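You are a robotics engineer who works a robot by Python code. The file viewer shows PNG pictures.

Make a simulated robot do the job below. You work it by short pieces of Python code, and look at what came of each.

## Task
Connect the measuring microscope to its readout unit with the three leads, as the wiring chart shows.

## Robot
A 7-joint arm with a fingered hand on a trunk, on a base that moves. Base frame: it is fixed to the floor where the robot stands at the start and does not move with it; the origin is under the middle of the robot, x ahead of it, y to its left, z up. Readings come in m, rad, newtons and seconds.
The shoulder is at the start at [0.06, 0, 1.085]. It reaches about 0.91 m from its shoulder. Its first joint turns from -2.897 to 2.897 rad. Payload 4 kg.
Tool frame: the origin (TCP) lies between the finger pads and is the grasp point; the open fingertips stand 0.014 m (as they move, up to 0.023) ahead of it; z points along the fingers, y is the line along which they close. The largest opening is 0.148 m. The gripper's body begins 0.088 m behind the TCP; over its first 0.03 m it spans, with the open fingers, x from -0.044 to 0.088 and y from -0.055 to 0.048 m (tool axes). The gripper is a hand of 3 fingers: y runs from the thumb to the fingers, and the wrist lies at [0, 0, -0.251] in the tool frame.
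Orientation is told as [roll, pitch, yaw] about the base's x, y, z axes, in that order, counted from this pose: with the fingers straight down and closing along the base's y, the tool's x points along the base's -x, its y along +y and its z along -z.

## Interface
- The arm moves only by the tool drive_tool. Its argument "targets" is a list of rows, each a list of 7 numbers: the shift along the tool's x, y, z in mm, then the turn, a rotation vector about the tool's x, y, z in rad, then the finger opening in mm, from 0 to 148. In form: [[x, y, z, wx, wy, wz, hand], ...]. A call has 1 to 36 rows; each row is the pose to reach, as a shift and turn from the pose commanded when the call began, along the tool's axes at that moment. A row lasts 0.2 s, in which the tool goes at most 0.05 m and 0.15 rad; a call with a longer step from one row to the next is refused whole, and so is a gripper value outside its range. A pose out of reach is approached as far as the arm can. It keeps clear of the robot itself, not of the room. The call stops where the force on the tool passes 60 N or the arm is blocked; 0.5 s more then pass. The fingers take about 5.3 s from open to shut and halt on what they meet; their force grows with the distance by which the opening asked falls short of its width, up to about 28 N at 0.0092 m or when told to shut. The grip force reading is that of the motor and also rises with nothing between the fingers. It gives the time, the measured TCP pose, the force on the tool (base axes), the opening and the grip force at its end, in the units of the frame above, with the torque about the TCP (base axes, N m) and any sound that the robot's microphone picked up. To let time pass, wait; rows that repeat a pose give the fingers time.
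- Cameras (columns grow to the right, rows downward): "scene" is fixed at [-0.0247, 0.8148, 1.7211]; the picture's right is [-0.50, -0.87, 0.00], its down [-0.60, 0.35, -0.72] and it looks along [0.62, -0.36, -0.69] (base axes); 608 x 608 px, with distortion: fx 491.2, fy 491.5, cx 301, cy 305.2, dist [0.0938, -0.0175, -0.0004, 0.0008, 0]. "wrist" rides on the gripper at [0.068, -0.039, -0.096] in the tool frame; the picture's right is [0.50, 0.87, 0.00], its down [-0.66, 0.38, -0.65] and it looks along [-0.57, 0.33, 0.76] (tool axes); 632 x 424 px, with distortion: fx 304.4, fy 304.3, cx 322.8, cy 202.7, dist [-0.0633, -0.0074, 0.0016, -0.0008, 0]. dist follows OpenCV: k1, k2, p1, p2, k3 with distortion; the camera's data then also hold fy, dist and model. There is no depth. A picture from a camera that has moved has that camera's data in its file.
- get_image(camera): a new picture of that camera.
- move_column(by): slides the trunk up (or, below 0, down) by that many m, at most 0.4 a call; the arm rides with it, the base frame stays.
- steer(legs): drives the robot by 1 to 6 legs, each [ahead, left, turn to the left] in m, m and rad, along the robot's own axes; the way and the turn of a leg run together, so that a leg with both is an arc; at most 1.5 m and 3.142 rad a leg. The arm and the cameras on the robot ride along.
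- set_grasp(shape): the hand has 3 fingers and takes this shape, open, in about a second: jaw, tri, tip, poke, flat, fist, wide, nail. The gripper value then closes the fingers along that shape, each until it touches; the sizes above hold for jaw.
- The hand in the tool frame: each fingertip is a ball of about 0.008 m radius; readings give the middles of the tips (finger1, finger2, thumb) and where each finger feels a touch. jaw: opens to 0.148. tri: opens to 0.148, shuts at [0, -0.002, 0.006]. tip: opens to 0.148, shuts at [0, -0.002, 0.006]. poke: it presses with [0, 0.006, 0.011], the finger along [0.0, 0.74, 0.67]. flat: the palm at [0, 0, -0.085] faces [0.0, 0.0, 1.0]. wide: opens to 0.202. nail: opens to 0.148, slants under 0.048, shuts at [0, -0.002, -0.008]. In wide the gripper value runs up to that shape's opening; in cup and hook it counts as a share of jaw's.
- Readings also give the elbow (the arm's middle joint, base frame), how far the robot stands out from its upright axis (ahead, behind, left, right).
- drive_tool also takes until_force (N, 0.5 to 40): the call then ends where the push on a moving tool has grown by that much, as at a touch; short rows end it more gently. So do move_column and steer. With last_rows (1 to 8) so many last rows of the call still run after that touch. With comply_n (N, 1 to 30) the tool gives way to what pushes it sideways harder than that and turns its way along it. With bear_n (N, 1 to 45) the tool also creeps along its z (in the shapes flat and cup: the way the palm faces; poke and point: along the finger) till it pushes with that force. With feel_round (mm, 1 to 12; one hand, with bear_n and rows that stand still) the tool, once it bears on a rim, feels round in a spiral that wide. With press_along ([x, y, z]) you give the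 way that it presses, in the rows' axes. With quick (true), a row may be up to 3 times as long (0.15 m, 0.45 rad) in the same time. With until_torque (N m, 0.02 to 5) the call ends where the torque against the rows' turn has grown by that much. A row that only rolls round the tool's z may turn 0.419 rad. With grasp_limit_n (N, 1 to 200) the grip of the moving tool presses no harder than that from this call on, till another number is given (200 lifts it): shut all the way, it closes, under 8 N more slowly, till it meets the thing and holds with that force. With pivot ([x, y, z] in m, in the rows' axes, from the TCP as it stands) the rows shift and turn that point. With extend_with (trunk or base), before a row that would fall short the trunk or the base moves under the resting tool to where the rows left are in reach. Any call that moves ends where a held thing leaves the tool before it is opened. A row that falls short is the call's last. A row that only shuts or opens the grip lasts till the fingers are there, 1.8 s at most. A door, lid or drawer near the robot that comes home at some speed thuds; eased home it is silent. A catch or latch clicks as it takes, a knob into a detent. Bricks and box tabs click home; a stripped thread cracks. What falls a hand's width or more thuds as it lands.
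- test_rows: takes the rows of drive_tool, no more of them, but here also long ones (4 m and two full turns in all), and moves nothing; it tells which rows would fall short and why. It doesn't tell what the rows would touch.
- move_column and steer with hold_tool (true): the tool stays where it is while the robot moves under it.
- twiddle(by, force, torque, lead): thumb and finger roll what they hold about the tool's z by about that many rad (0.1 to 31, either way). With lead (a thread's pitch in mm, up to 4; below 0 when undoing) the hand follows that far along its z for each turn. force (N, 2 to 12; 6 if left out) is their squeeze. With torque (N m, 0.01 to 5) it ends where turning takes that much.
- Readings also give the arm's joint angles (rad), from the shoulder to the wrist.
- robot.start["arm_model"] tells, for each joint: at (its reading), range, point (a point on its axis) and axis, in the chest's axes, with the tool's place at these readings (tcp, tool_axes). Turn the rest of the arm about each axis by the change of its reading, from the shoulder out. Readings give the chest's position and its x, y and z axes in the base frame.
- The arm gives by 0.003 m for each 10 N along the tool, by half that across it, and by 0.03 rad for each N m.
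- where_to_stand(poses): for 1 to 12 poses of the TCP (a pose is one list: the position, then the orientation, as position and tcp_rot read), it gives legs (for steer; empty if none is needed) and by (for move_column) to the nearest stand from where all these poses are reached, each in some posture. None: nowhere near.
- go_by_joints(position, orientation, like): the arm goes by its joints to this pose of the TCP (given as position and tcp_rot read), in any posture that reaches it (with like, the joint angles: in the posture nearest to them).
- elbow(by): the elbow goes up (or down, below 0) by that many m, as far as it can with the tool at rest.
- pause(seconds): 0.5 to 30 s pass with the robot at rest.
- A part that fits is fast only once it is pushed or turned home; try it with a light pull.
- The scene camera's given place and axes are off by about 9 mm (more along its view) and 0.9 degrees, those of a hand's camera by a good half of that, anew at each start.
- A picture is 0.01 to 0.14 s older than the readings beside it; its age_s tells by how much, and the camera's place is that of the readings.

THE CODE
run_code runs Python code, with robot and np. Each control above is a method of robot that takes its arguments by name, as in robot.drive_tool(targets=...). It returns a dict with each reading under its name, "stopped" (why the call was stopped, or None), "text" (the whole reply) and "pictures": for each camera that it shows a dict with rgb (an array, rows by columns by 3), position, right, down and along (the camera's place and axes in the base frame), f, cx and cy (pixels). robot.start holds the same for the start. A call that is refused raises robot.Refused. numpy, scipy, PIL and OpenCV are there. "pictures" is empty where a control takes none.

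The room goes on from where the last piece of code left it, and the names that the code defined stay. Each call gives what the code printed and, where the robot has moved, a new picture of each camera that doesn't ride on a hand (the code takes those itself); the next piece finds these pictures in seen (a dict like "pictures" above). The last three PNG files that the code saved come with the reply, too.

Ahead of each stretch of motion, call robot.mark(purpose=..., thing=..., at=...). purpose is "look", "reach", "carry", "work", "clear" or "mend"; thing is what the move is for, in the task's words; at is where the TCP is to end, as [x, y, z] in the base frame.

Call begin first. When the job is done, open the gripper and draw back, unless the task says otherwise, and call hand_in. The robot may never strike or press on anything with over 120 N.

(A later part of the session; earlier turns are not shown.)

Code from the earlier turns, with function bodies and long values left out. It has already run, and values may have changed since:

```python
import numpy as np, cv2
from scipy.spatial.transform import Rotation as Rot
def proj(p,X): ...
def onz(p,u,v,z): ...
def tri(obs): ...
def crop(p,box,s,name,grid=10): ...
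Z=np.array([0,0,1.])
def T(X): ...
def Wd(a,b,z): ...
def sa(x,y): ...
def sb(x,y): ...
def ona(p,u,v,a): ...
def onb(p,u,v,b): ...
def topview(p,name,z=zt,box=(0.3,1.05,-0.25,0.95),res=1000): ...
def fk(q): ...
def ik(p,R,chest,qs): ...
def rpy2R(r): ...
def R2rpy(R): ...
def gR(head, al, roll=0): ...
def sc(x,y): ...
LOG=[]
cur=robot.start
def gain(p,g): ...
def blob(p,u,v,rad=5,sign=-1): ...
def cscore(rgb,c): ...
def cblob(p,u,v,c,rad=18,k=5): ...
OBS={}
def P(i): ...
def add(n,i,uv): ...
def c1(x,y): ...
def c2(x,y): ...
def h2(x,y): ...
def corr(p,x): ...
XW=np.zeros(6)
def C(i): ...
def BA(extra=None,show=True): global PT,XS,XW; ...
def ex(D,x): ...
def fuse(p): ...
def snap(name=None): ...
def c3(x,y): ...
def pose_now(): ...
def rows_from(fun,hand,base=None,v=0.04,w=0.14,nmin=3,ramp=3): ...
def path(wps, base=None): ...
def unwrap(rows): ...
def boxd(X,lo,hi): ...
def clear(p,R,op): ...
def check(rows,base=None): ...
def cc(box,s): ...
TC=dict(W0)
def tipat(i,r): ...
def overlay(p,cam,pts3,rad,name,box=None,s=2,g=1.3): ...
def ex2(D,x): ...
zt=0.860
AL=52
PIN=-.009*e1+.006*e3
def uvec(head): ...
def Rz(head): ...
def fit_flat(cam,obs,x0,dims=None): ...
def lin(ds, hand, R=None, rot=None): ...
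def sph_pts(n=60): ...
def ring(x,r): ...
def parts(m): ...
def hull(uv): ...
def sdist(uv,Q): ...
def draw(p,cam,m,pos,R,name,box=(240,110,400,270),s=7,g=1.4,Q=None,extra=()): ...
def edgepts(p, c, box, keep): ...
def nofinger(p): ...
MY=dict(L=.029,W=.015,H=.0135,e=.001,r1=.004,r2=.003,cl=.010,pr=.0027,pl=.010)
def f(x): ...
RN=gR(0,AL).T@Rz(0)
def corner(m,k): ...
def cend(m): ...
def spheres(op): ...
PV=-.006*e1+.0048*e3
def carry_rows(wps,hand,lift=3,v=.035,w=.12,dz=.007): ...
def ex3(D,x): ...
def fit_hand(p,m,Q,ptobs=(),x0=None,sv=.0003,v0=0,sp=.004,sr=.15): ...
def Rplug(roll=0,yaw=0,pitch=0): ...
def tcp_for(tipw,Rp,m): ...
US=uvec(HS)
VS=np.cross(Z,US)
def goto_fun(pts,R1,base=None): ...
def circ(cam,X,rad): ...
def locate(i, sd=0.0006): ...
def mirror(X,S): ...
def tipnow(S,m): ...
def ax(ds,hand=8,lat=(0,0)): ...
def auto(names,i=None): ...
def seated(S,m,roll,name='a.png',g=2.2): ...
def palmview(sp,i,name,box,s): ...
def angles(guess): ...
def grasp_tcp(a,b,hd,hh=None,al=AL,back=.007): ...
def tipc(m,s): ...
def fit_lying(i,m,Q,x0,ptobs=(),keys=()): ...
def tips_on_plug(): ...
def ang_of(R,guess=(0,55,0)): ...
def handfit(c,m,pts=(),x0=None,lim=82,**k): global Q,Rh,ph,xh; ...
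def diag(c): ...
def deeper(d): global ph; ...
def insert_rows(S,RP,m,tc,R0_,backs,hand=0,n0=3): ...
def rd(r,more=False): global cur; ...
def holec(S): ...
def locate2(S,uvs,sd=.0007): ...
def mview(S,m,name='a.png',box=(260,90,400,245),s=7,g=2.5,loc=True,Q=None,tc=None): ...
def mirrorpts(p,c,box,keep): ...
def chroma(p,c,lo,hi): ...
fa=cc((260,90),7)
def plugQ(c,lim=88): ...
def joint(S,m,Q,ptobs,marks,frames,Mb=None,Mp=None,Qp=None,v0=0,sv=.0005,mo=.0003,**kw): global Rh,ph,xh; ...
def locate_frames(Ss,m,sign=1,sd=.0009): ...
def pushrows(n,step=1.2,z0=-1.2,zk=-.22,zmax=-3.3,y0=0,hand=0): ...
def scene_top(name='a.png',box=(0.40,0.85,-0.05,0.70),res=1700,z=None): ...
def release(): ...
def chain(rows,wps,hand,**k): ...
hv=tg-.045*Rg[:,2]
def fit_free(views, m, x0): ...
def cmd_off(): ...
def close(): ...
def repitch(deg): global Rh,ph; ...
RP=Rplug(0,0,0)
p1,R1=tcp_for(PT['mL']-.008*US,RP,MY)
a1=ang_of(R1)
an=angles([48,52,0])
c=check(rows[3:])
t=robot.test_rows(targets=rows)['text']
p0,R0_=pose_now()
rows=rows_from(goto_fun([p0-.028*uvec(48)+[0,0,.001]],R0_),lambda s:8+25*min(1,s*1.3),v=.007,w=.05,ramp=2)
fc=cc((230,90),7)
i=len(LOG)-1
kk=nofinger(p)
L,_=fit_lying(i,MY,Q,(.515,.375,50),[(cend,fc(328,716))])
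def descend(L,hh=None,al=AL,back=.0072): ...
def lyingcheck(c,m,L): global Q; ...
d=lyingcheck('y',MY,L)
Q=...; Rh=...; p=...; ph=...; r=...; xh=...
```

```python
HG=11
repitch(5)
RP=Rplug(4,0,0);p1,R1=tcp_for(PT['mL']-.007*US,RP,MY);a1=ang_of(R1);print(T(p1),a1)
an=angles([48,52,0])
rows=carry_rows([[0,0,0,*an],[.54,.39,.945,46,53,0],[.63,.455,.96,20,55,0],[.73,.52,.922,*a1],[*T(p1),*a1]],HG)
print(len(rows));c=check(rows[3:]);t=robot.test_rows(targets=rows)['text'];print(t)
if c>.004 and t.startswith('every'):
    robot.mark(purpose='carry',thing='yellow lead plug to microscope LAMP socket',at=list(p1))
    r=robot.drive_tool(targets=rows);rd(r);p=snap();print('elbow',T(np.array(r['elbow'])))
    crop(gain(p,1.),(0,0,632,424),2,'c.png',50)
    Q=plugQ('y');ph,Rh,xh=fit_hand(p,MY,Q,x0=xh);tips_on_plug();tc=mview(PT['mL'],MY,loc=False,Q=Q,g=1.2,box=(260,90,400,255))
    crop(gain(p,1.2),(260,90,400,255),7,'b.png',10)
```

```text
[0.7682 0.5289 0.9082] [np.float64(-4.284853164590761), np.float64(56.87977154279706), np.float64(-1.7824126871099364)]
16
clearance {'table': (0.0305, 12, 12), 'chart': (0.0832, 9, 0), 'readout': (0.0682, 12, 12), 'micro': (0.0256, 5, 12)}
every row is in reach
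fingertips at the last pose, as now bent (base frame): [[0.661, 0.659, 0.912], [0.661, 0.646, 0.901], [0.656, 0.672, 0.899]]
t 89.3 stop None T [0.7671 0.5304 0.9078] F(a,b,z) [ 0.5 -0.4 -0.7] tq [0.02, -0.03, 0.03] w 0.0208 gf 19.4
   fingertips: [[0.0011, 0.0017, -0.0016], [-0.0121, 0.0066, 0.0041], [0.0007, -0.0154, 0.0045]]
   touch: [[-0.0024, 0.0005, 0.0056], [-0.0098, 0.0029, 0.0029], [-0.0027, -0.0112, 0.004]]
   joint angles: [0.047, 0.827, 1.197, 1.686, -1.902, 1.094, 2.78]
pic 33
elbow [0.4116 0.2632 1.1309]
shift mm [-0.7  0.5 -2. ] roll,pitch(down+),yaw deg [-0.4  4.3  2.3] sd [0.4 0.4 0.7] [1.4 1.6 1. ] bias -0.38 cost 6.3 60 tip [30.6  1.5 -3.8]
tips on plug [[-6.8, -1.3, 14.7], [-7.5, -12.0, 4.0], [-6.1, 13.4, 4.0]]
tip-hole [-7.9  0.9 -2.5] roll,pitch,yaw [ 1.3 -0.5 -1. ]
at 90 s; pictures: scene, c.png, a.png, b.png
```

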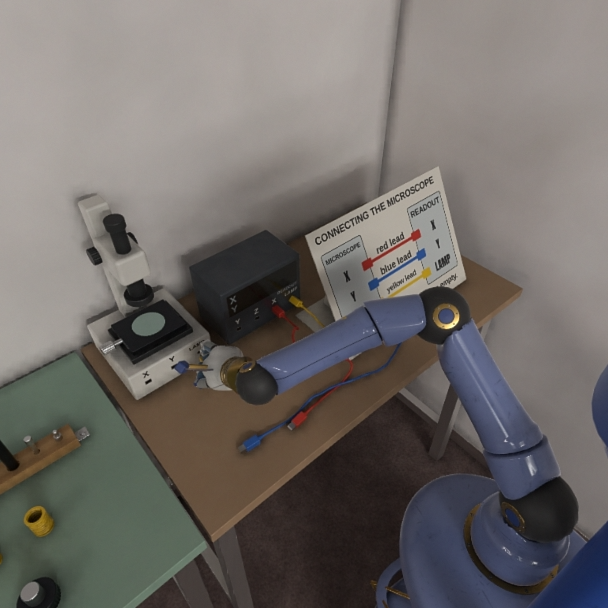

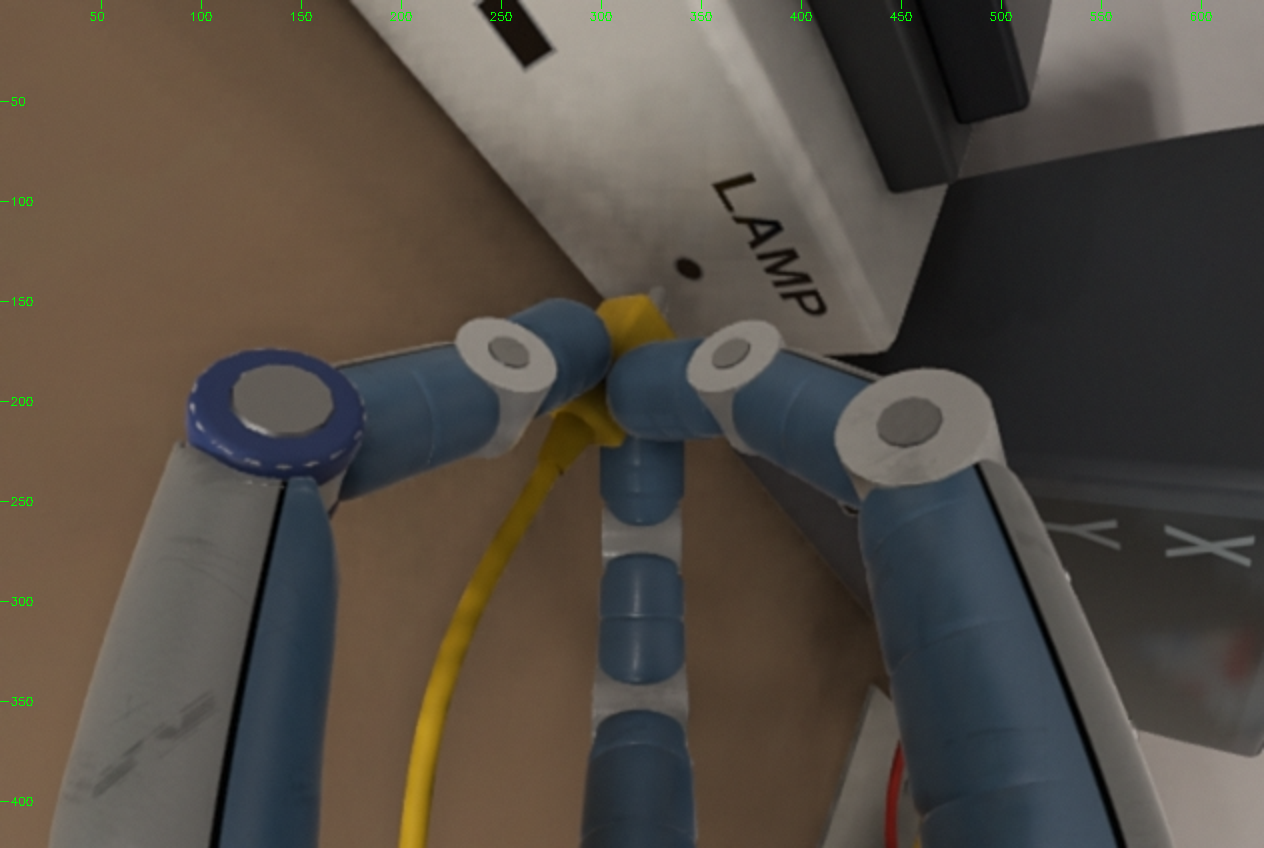

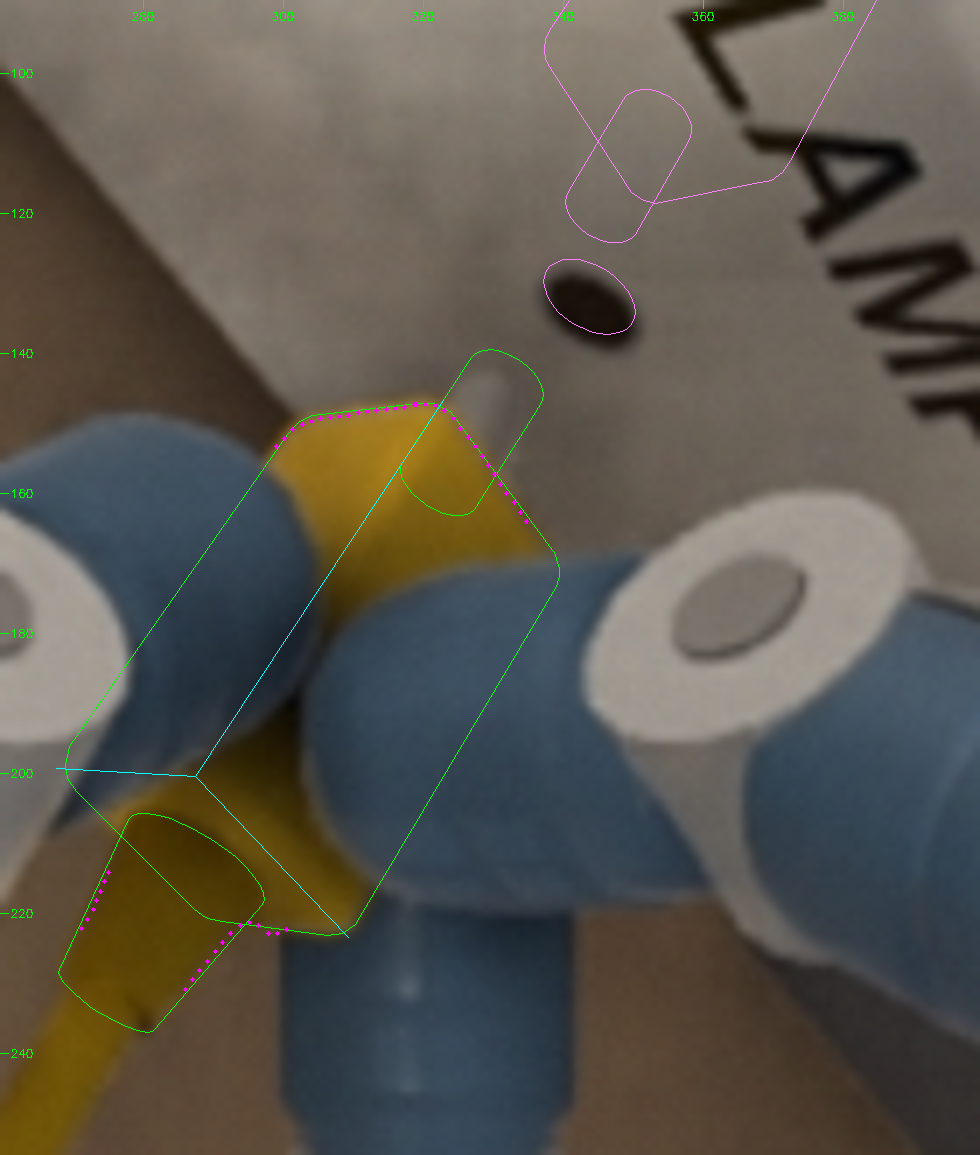

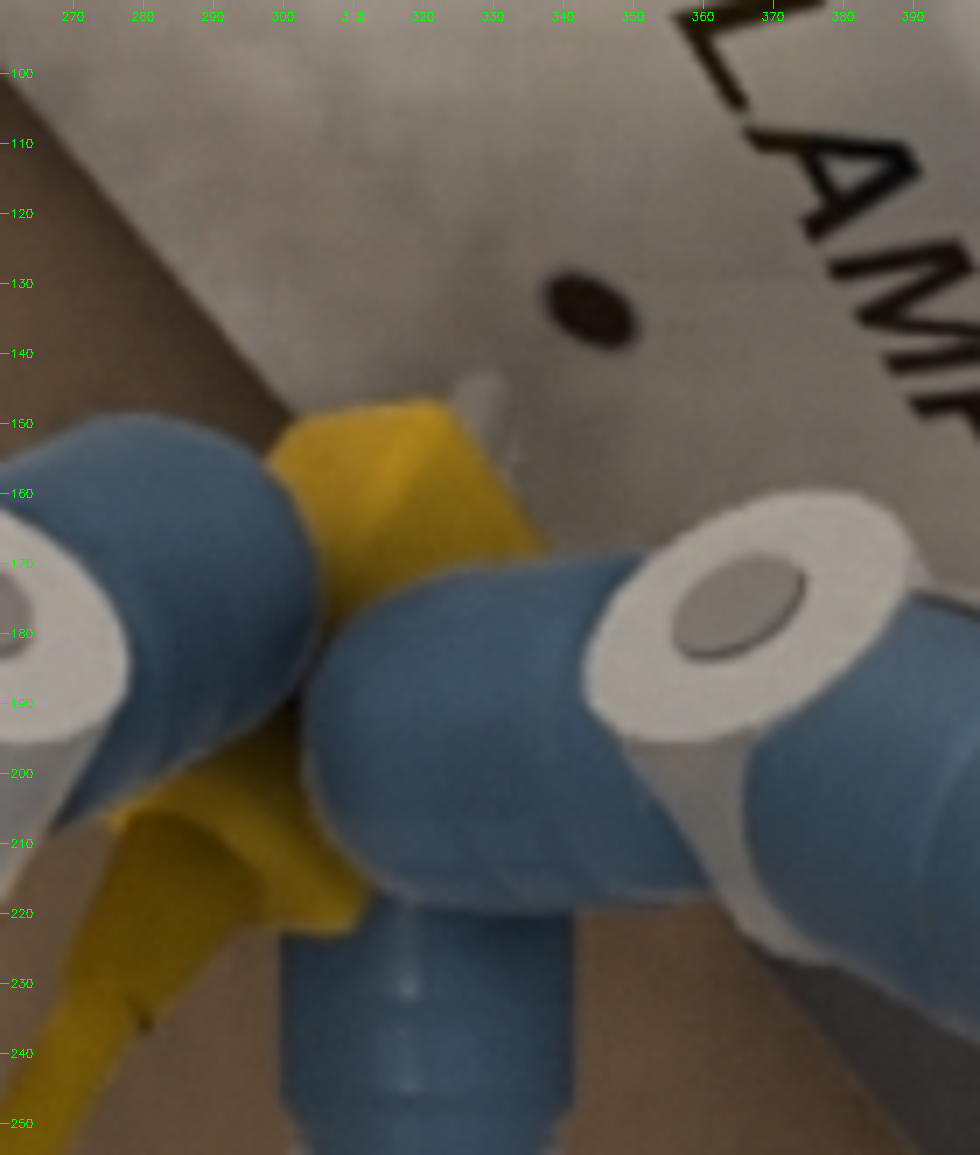

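```python
i=len(LOG)-1;add('mL',i,blob(p,*fa(591,311),11));BA(ex3,show=False)
for n in('mX','mY','mL'): print(n,T(PT[n]),{i:(proj(C(i),PT[n])[0]-uv).round(1).tolist() for i,uv in OBS[n].items()})
ph,Rh,xh=fit_hand(p,MY,Q,[(cend(MY),fa(107,1000))],x0=xh,v0=.0002);tips_on_plug()
tc=mview(PT['mL'],MY,g=1.3);dc=cmd_off();print(T(tc-p['tcp'])*1000)
```

```text
XW [-0.0014 -0.0062  0.0002  0.002  -0.0022  0.0075] sd [0.0012 0.001  0.0011 0.0003 0.0005 0.0005]
XS [-0.0024 -0.0087  0.0121  0.0035  0.0073 -0.0051] cost 24.063031606582406 293
mX [0.8068 0.649  0.8977] {'s': [0.1, -0.0], 0: [-0.1, 0.2], 1: [-0.3, -0.3], 2: [0.3, 0.1]}
mY [0.8064 0.5889 0.8977] {'s': [0.1, -0.1], 0: [-0.1, 0.2], 1: [-0.3, -0.3], 2: [0.4, 0.0]}
mL [0.8057 0.5287 0.8978] {'s': [0.1, 0.0], 0: [-0.1, 0.2], 1: [-0.3, -0.4], 2: [0.4, -0.1], 26: [0.4, 0.3], 33: [-0.1, -0.6]}
shift mm [-0.8  0.6 -1.9] roll,pitch(down+),yaw deg [-0.2  4.6  2.2] sd [0.3 0.3 0.5] [1.4 1.1 0.7] bias -0.42 cost 5.4 62 tip [30.5  1.6 -3.8]
tips on plug [[-6.8, -1.4, 14.6], [-7.4, -12.2, 3.9], [-6.0, 13.3, 3.8]]
locate [0.1558 0.2018 0.002 ] [-0.  -0.1  0.2  0.4  0. ]
tip-hole [-7.   1.5 -2.8] roll,pitch,yaw [ 1.5 -0.2 -1.1]
commanded minus measured [-0.8195 -0.9657  0.3507]
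[0.1558 0.2018 0.002 ]
at 91 s; pictures: scene, a.png
```

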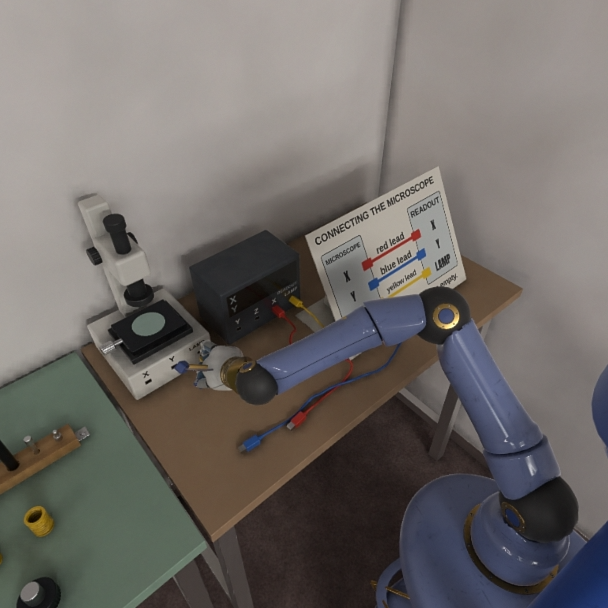

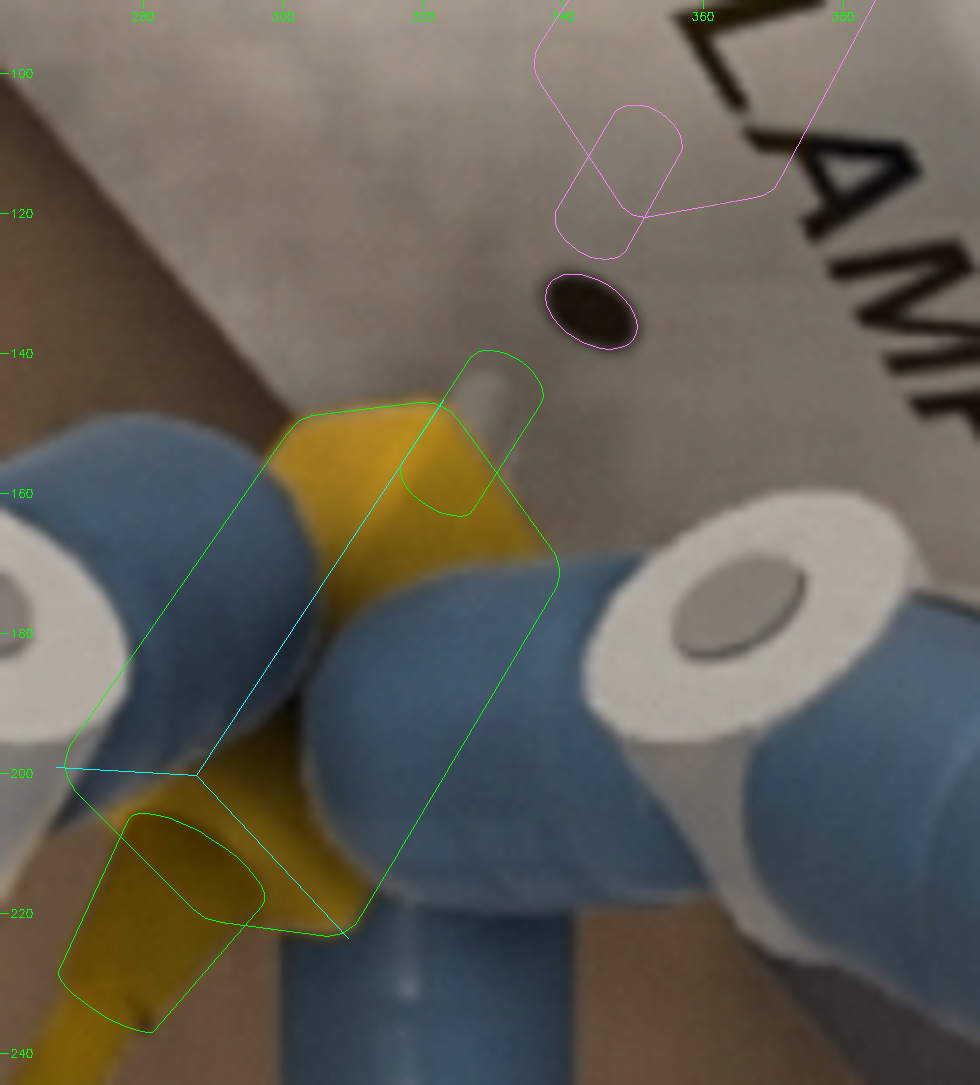

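```python
robot.mark(purpose='work',thing='push yellow plug home in microscope LAMP socket',at=list(tc+.0165*US+.003*Z-.0015*VS))
def uvz(ds,hand):
    R=pose_now()[1];return [[float(x) for x in[*(R.T@(u*US+v*VS+z*Z)),0,0,0,hand]] for u,v,z in ds]
def tipoff(S,m,tc):
    d=tc+LOG[-1]['R']@(ph+Rh[:,0]*(m['L']/2+m['pl']))-S;return np.array([d@US,d@VS,d[2]])*1000
r=robot.drive_tool(targets=uvz([(1.5,-1,2),(3.8,-1.3,3)],HG));rd(r);p=snap();i=len(LOG)-1
add('mL',i,blob(p,*proj(C(i),PT['mL'])[0],10));tc=mview(PT['mL'],MY,g=1.5,name='b.png');o=tipoff(PT['mL'],MY,tc);OBS['mL'].pop(i)
if abs(o[1])<1.2 and abs(o[2])<1.2 and o[0]<-1.5:
    r=robot.drive_tool(targets=ax(np.arange(.8,18,1.2),HG,(-.5*o[1],-.5*o[2])),until_force=8);rd(r);p=snap()
    tc=mview(PT['mL'],MY,g=1.5,loc=False)
```

```text
t 91.4 stop None T [0.7713 0.5291 0.9096] F(a,b,z) [-0.8  0.  -0.5] tq [-0.03, 0.03, 0.0] w 0.0206 gf 19.7
   fingertips: [[0.0031, 0.0018, -0.001], [-0.0124, 0.0077, 0.0027], [0.0007, -0.0154, 0.0045]]
   touch: [[-0.0024, 0.002, 0.008], [-0.0101, 0.0037, 0.0032], [-0.0018, -0.0109, 0.0047]]
   joint angles: [0.049, 0.829, 1.197, 1.67, -1.895, 1.089, 2.763]
pic 34
locate [ 0.4534 -0.2825  0.5793] [ 0.3 -0.1  0.8 -0.3  1. ]
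tip-hole [-2.8 -0.1  0.8] roll,pitch,yaw [ 1.4 -0.2 -1.2]
t 94.3 stop stopped in row 12: the force on the tool changed by as much as was asked; the commanded pose now lies on the row's line, as far along as the tool got T [0.7803 0.5287 0.9106] F(a,b,z) [-2.6  1.5  0.6] tq [0.02, 0.0, 0.05] w 0.0215 gf 28.0
   fingertips: [[0.0024, 0.0007, -0.0011], [-0.0124, 0.0077, 0.0027], [0.0007, -0.0154, 0.0045]]
   touch: [[-0.0019, 0.001, 0.006], [-0.0089, 0.003, 0.0026], [-0.0019, -0.0115, 0.004]]
   joint angles: [0.047, 0.852, 1.203, 1.639, -1.902, 1.087, 2.737]
pic 35
tip-hole [5.2 0.5 0.7] roll,pitch,yaw [ 1.5 -0.3 -1.2]
at 94 s; pictures: scene, b.png, a.png
```

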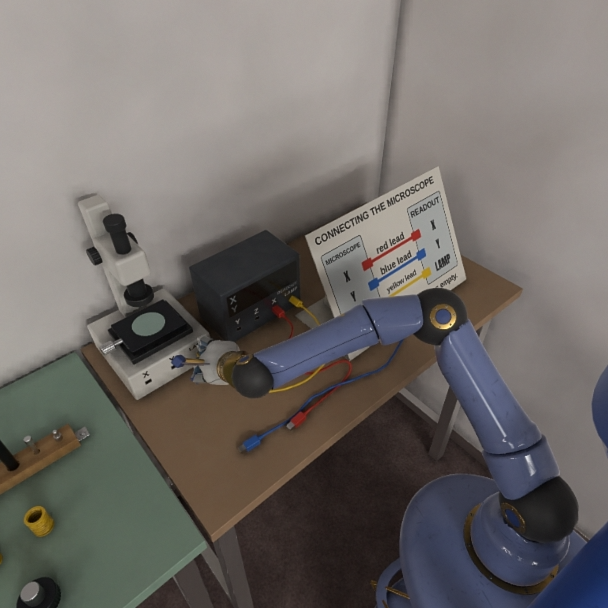

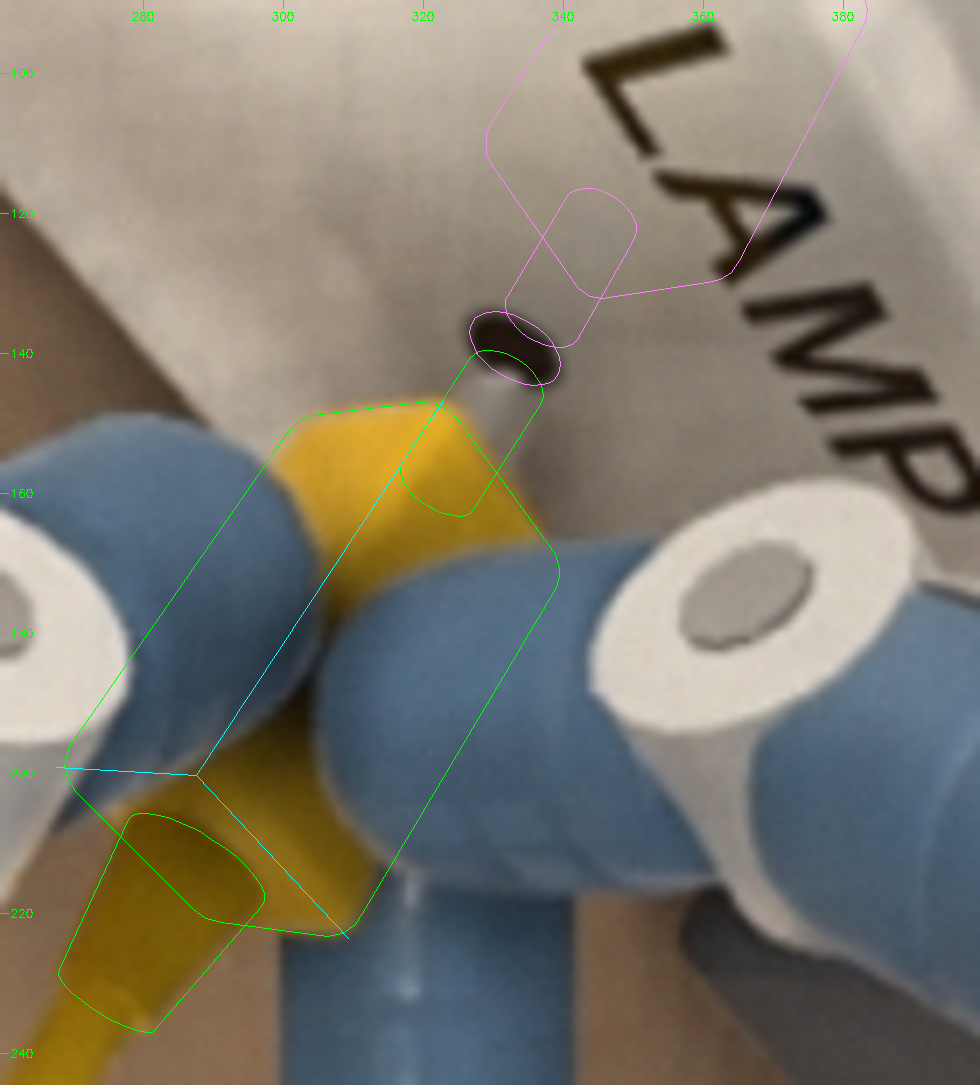

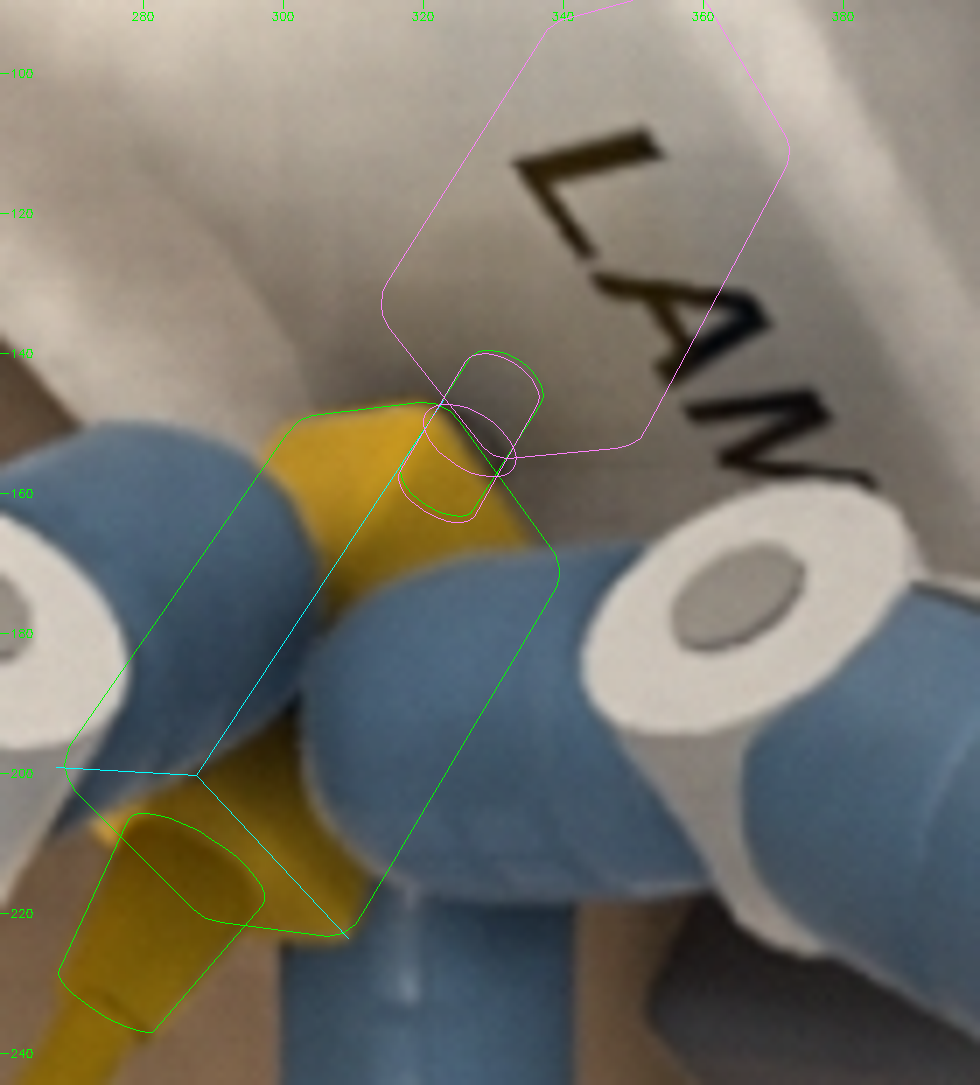

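```python
r=robot.drive_tool(targets=pushrows(10,z0=-.6,zmax=-2.8,y0=.3,hand=HG),until_force=14);rd(r);p=snap()
tc=mview(PT['mL'],MY,g=1.5,loc=False);tips_on_plug()
def pull(thing,hand):
    F=-T(np.array(cur['ft_force']))[0];d=(F+4.5)*.5
    robot.mark(purpose='work',thing='light pull on '+thing,at=list(pose_now()[0]-.001*US))
    r=robot.drive_tool(targets=ax([-d*.4,-d*.8,-d,-d,-d],hand,(0,1.2)));rd(r);return snap()
if 'snap' in r['text']:
    p=pull('yellow plug in microscope LAMP socket',HG);tc=mview(PT['mL'],MY,g=1.5,loc=False,name='b.png')
```

```text
t 97.0 stop stopped in row 10: the force on the tool changed by as much as was asked; the commanded pose now lies on the row's line, as far along as the tool got T [0.7845 0.5293 0.9103] F(a,b,z) [-4.1  2.2  4. ] tq [0.01, -0.06, 0.07] w 0.0219 gf 27.9
   fingertips: [[0.0023, 0.002, -0.0027], [-0.011, 0.0077, 0.0032], [0.0008, -0.014, 0.0031]]
   touch: [[-0.0036, 0.0013, 0.0067], [-0.0078, 0.0041, 0.0025], [-0.0017, -0.0109, 0.0023]]
   joint angles: [0.038, 0.859, 1.192, 1.621, -1.908, 1.08, 2.73]
   heard: snap
pic 36
tip-hole [10.4  0.5  0.4] roll,pitch,yaw [ 1.5 -0.4 -1. ]
tips on plug [[-7.0, -1.0, 16.2], [-7.3, -12.6, 5.6], [-6.8, 12.1, 5.3]]
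t 98.3 stop None T [0.7833 0.5289 0.9096] F(a,b,z) [3.6 1.7 2.5] tq [0.05, -0.06, 0.03] w 0.0217 gf 28.2
   mean force: [3.54, 3.32, 2.83]
   fingertips: [[0.0023, 0.002, -0.0027], [-0.011, 0.0077, 0.0032], [0.0008, -0.014, 0.0031]]
   touch: [[-0.0024, 0.0015, 0.0056], [-0.0095, 0.0039, 0.003], [-0.0012, -0.0104, 0.0036]]
   joint angles: [0.04, 0.855, 1.19, 1.632, -1.913, 1.082, 2.742]
pic 37
tip-hole [ 9.3  0.5 -0.4] roll,pitch,yaw [ 1.5 -0.6 -1.3]
at 98 s; pictures: scene, a.png, b.png
```

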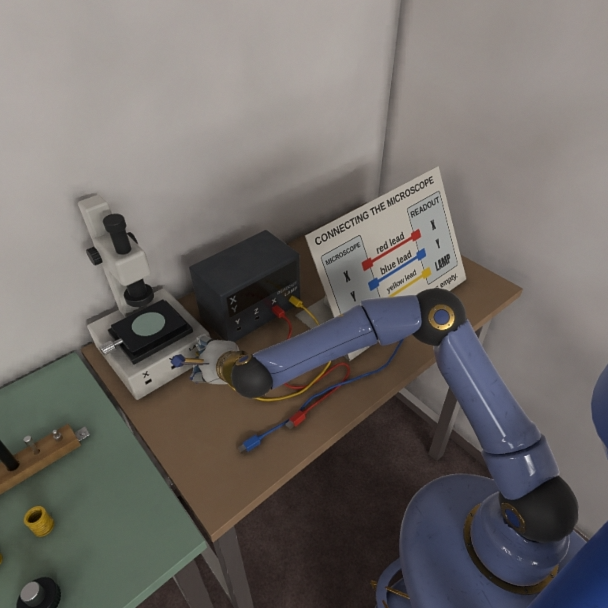

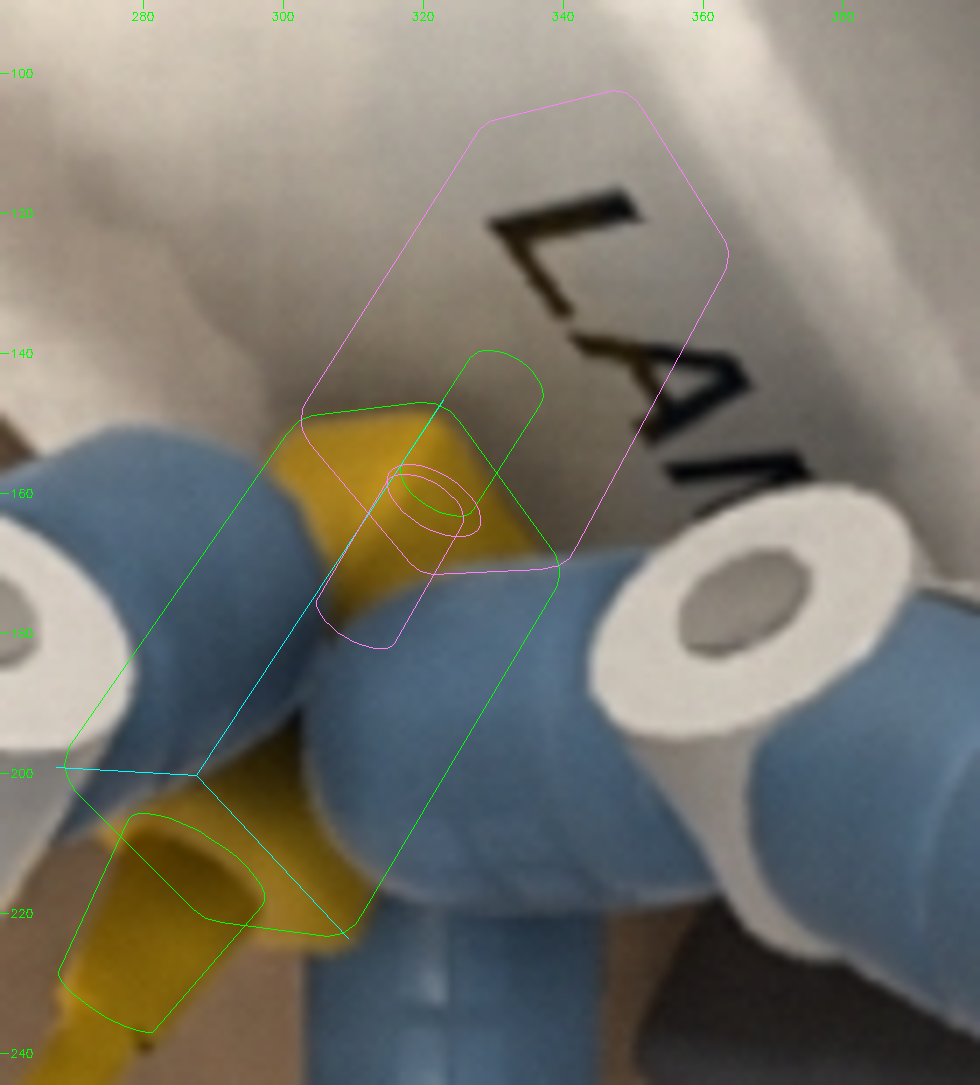

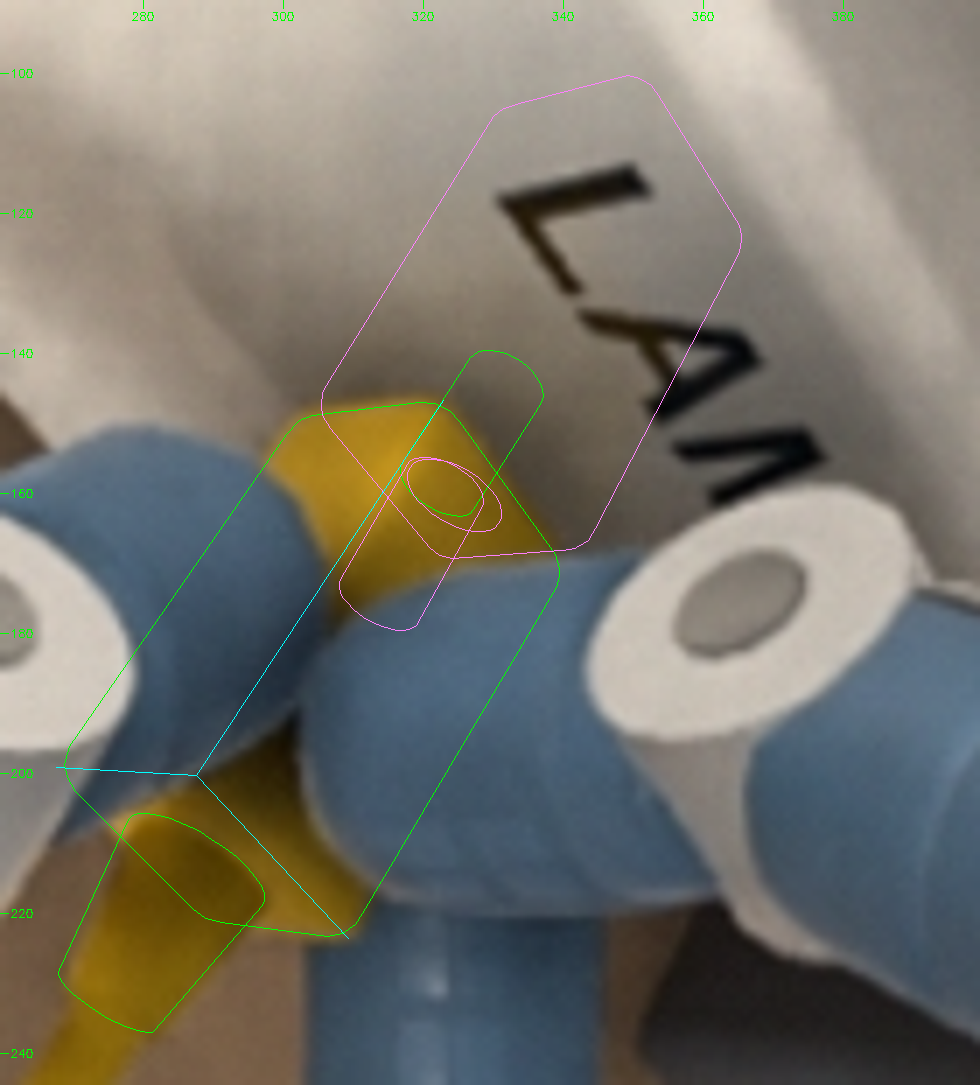

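```python
def letgo(thing):
    robot.mark(purpose='clear',thing=thing,at=list(pose_now()[0]-.018*US+.02*Z))
    R=pose_now()[1]
    rows=[[float(x) for x in[*(R.T@(u*US+v*VS+z*Z)),0,0,0,h]] for u,v,z,h in[(0,0,0,24),(-1,0,0,27),(-5,0,3,30),(-11,0,10,33),(-20,0,22,33)]]
    r=robot.drive_tool(targets=rows);rd(r);return snap()
p=letgo('yellow plug in microscope LAMP socket');seated(PT['mL'],MY,0,'c.png',1.4)
sp=scene_top();scene_top('b.png',box=(.48,.68,.24,.60),res=3500);
```

```text
t 101.0 stop None T [0.7622 0.5285 0.9289] F(a,b,z) [-0.8 -0.9  0.1] tq [0.0, -0.03, 0.01] w 0.0323 gf 0.0
   fingertips: [[0.0199, 0.0106, 0.0063], [-0.021, 0.0123, 0.0055], [0.0001, -0.0237, 0.0056]]
   joint angles: [0.07, 0.789, 1.229, 1.679, -1.852, 1.1, 2.733]
pic 38
at 101 s; pictures: scene, c.png, a.png, b.png
```

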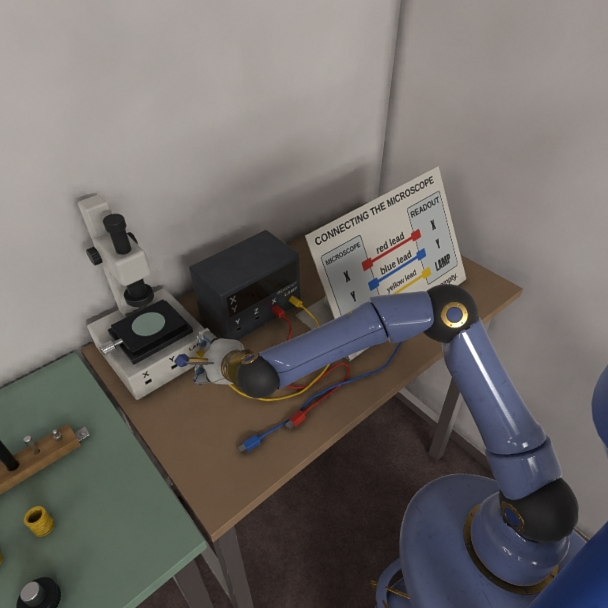

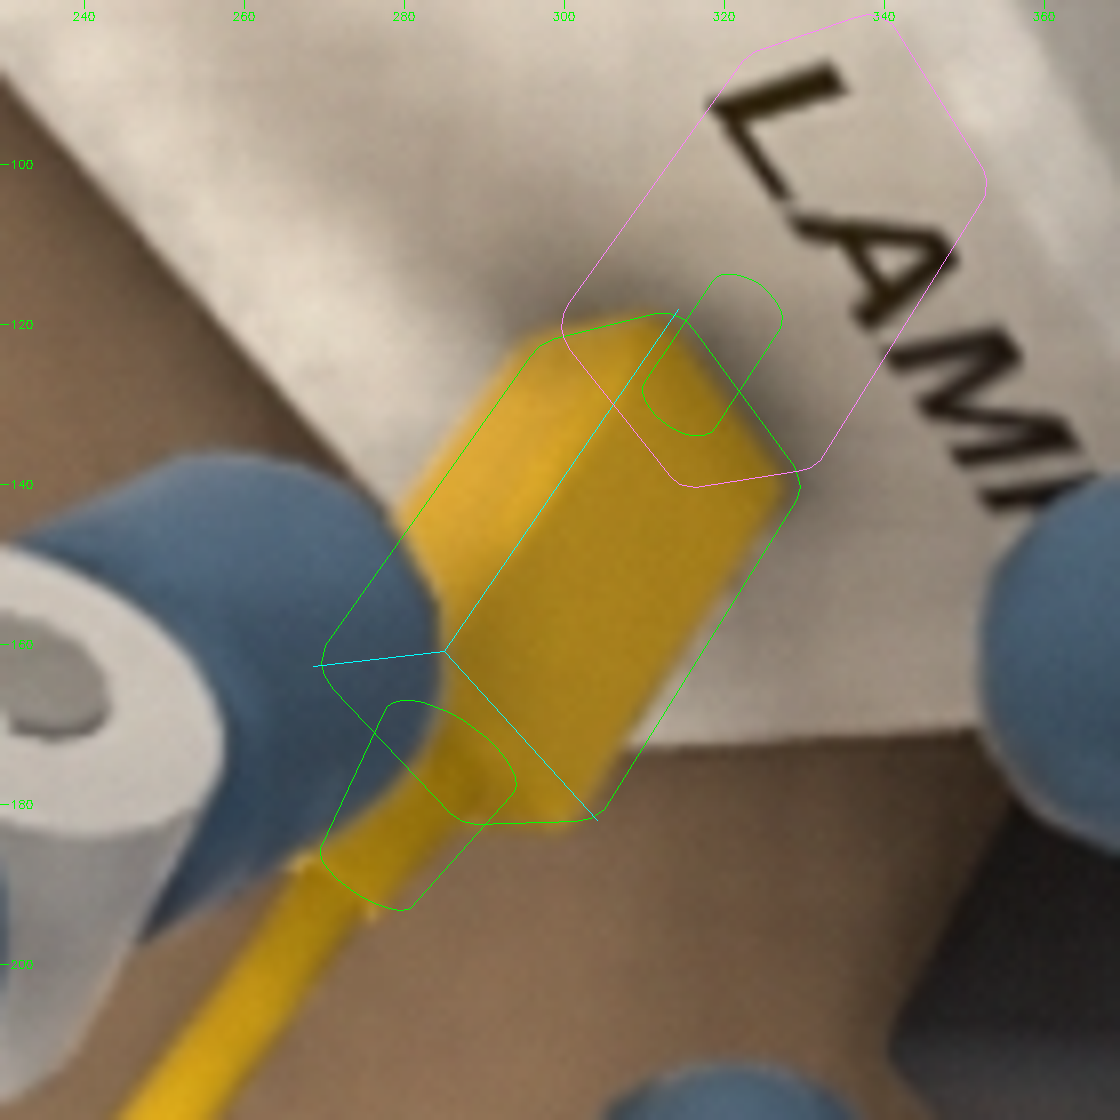

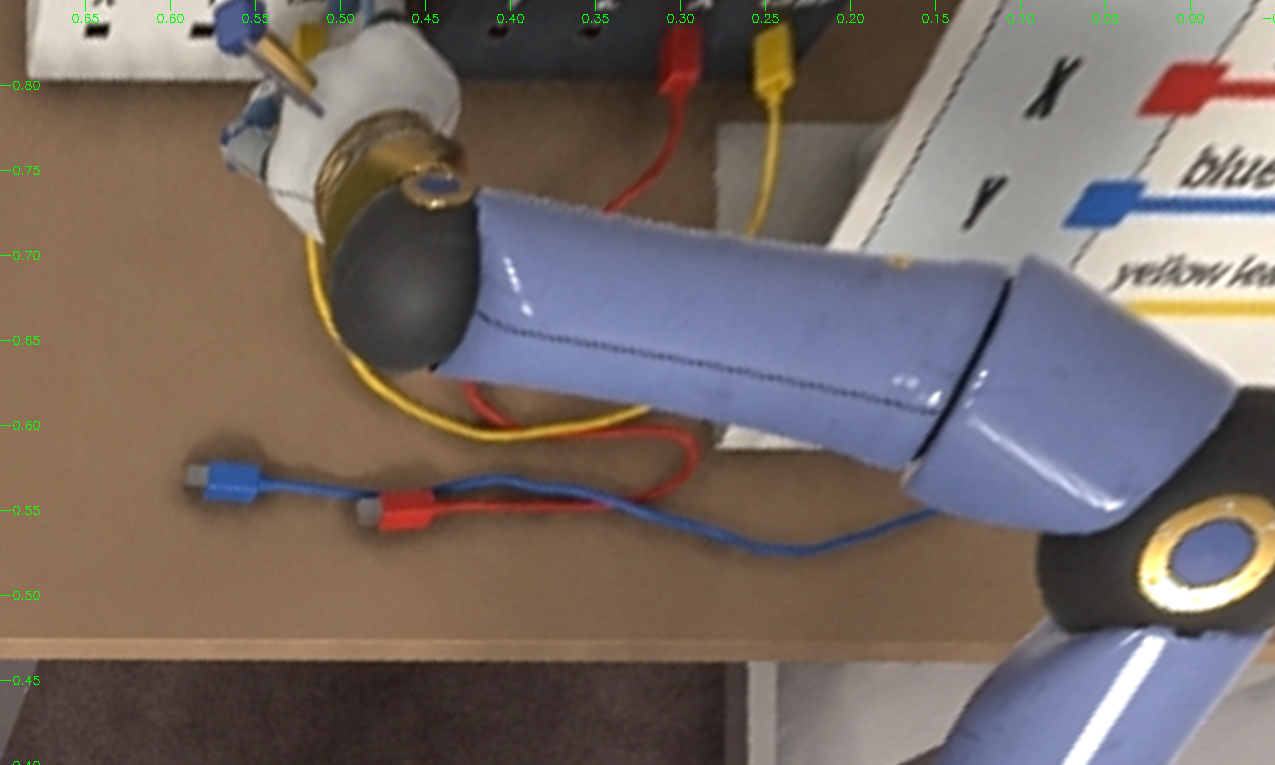

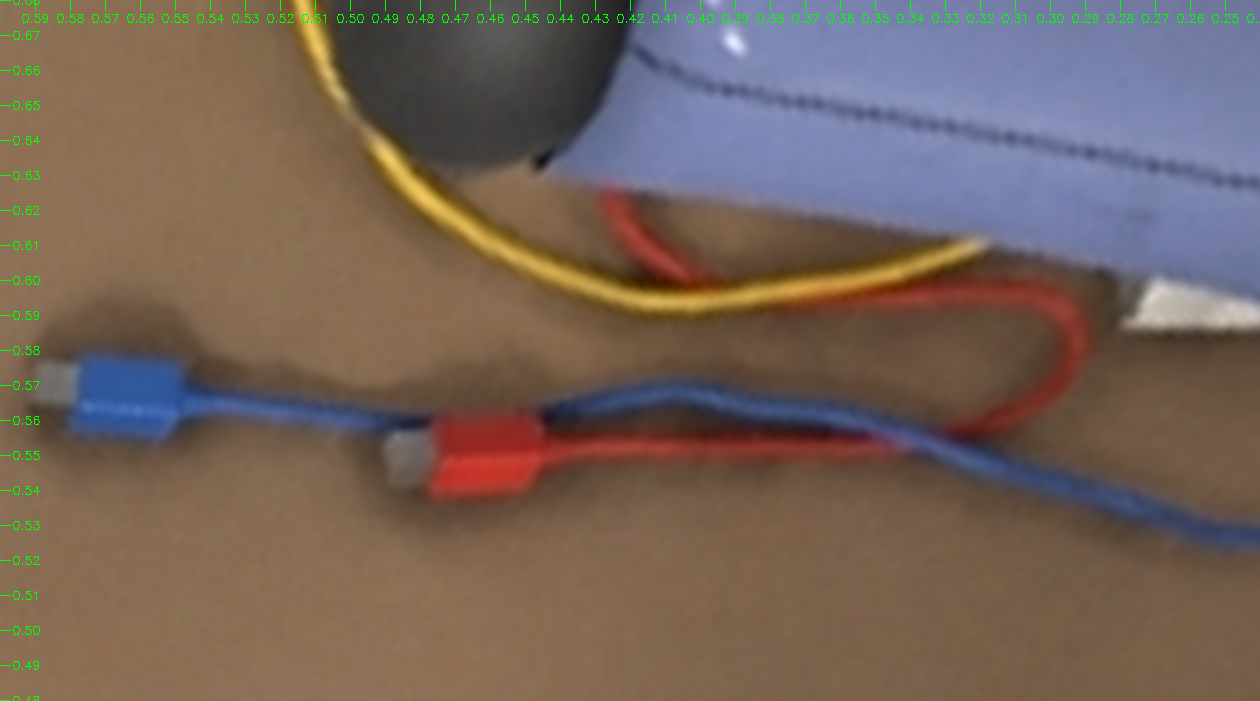

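```python
L=(.5675,.5635,86);tg,Rg=grasp_tcp(*L);hv=tg-.042*Rg[:,2]
an=angles([0,57,0]);print(an,T(hv))
rows=unwrap(rows_from(path([[0,0,0,*an],[.70,.525,.965,12,55,0],[.60,.52,.96,65,52,0],[*T(hv),86,AL,0]]),33,v=.035,w=.135))
print(len(rows));c=check(rows);t=robot.test_rows(targets=rows)['text'];print(t)
if c>.004 and t.startswith('every'):
    robot.mark(purpose='reach',thing='blue lead, left plug',at=list(tg))
    r=robot.drive_tool(targets=rows);rd(r);p=snap();print('elbow',T(np.array(r['elbow'])))
    crop(gain(p,1.3),(0,0,632,424),2,'a.png',50)
    crop(gain(p,1.5),(240,70,400,230),7,'b.png',10)
```

```text
[np.float64(-3.889815672436498), np.float64(56.88706693562703), np.float64(-1.4657643319463216)] [0.5648 0.5243 0.9061]
14
clearance {'table': (0.0248, 13, 13), 'chart': (0.0995, 146, 13), 'readout': (0.0717, 13, 0), 'micro': (0.0309, 6, 0)}
every row is in reach
fingertips at the last pose, as now bent (base frame): [[0.457, 0.636, 0.922], [0.481, 0.617, 0.895], [0.44, 0.613, 0.895]]
t 104.3 stop None T [0.564  0.5256 0.9086] F(a,b,z) [ 0.4 -0.2 -0.1] tq [0.03, -0.03, -0.02] w 0.0327 gf 0.0
   fingertips: [[0.0212, 0.012, 0.0063], [-0.021, 0.0123, 0.0055], [0.0001, -0.0237, 0.0056]]
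   joint angles: [0.681, 1.459, 1.923, 1.97, -1.0, 0.988, 0.653]
pic 39
elbow [0.3974 0.0568 0.9624]
at 104 s; pictures: scene, a.png, b.png
```

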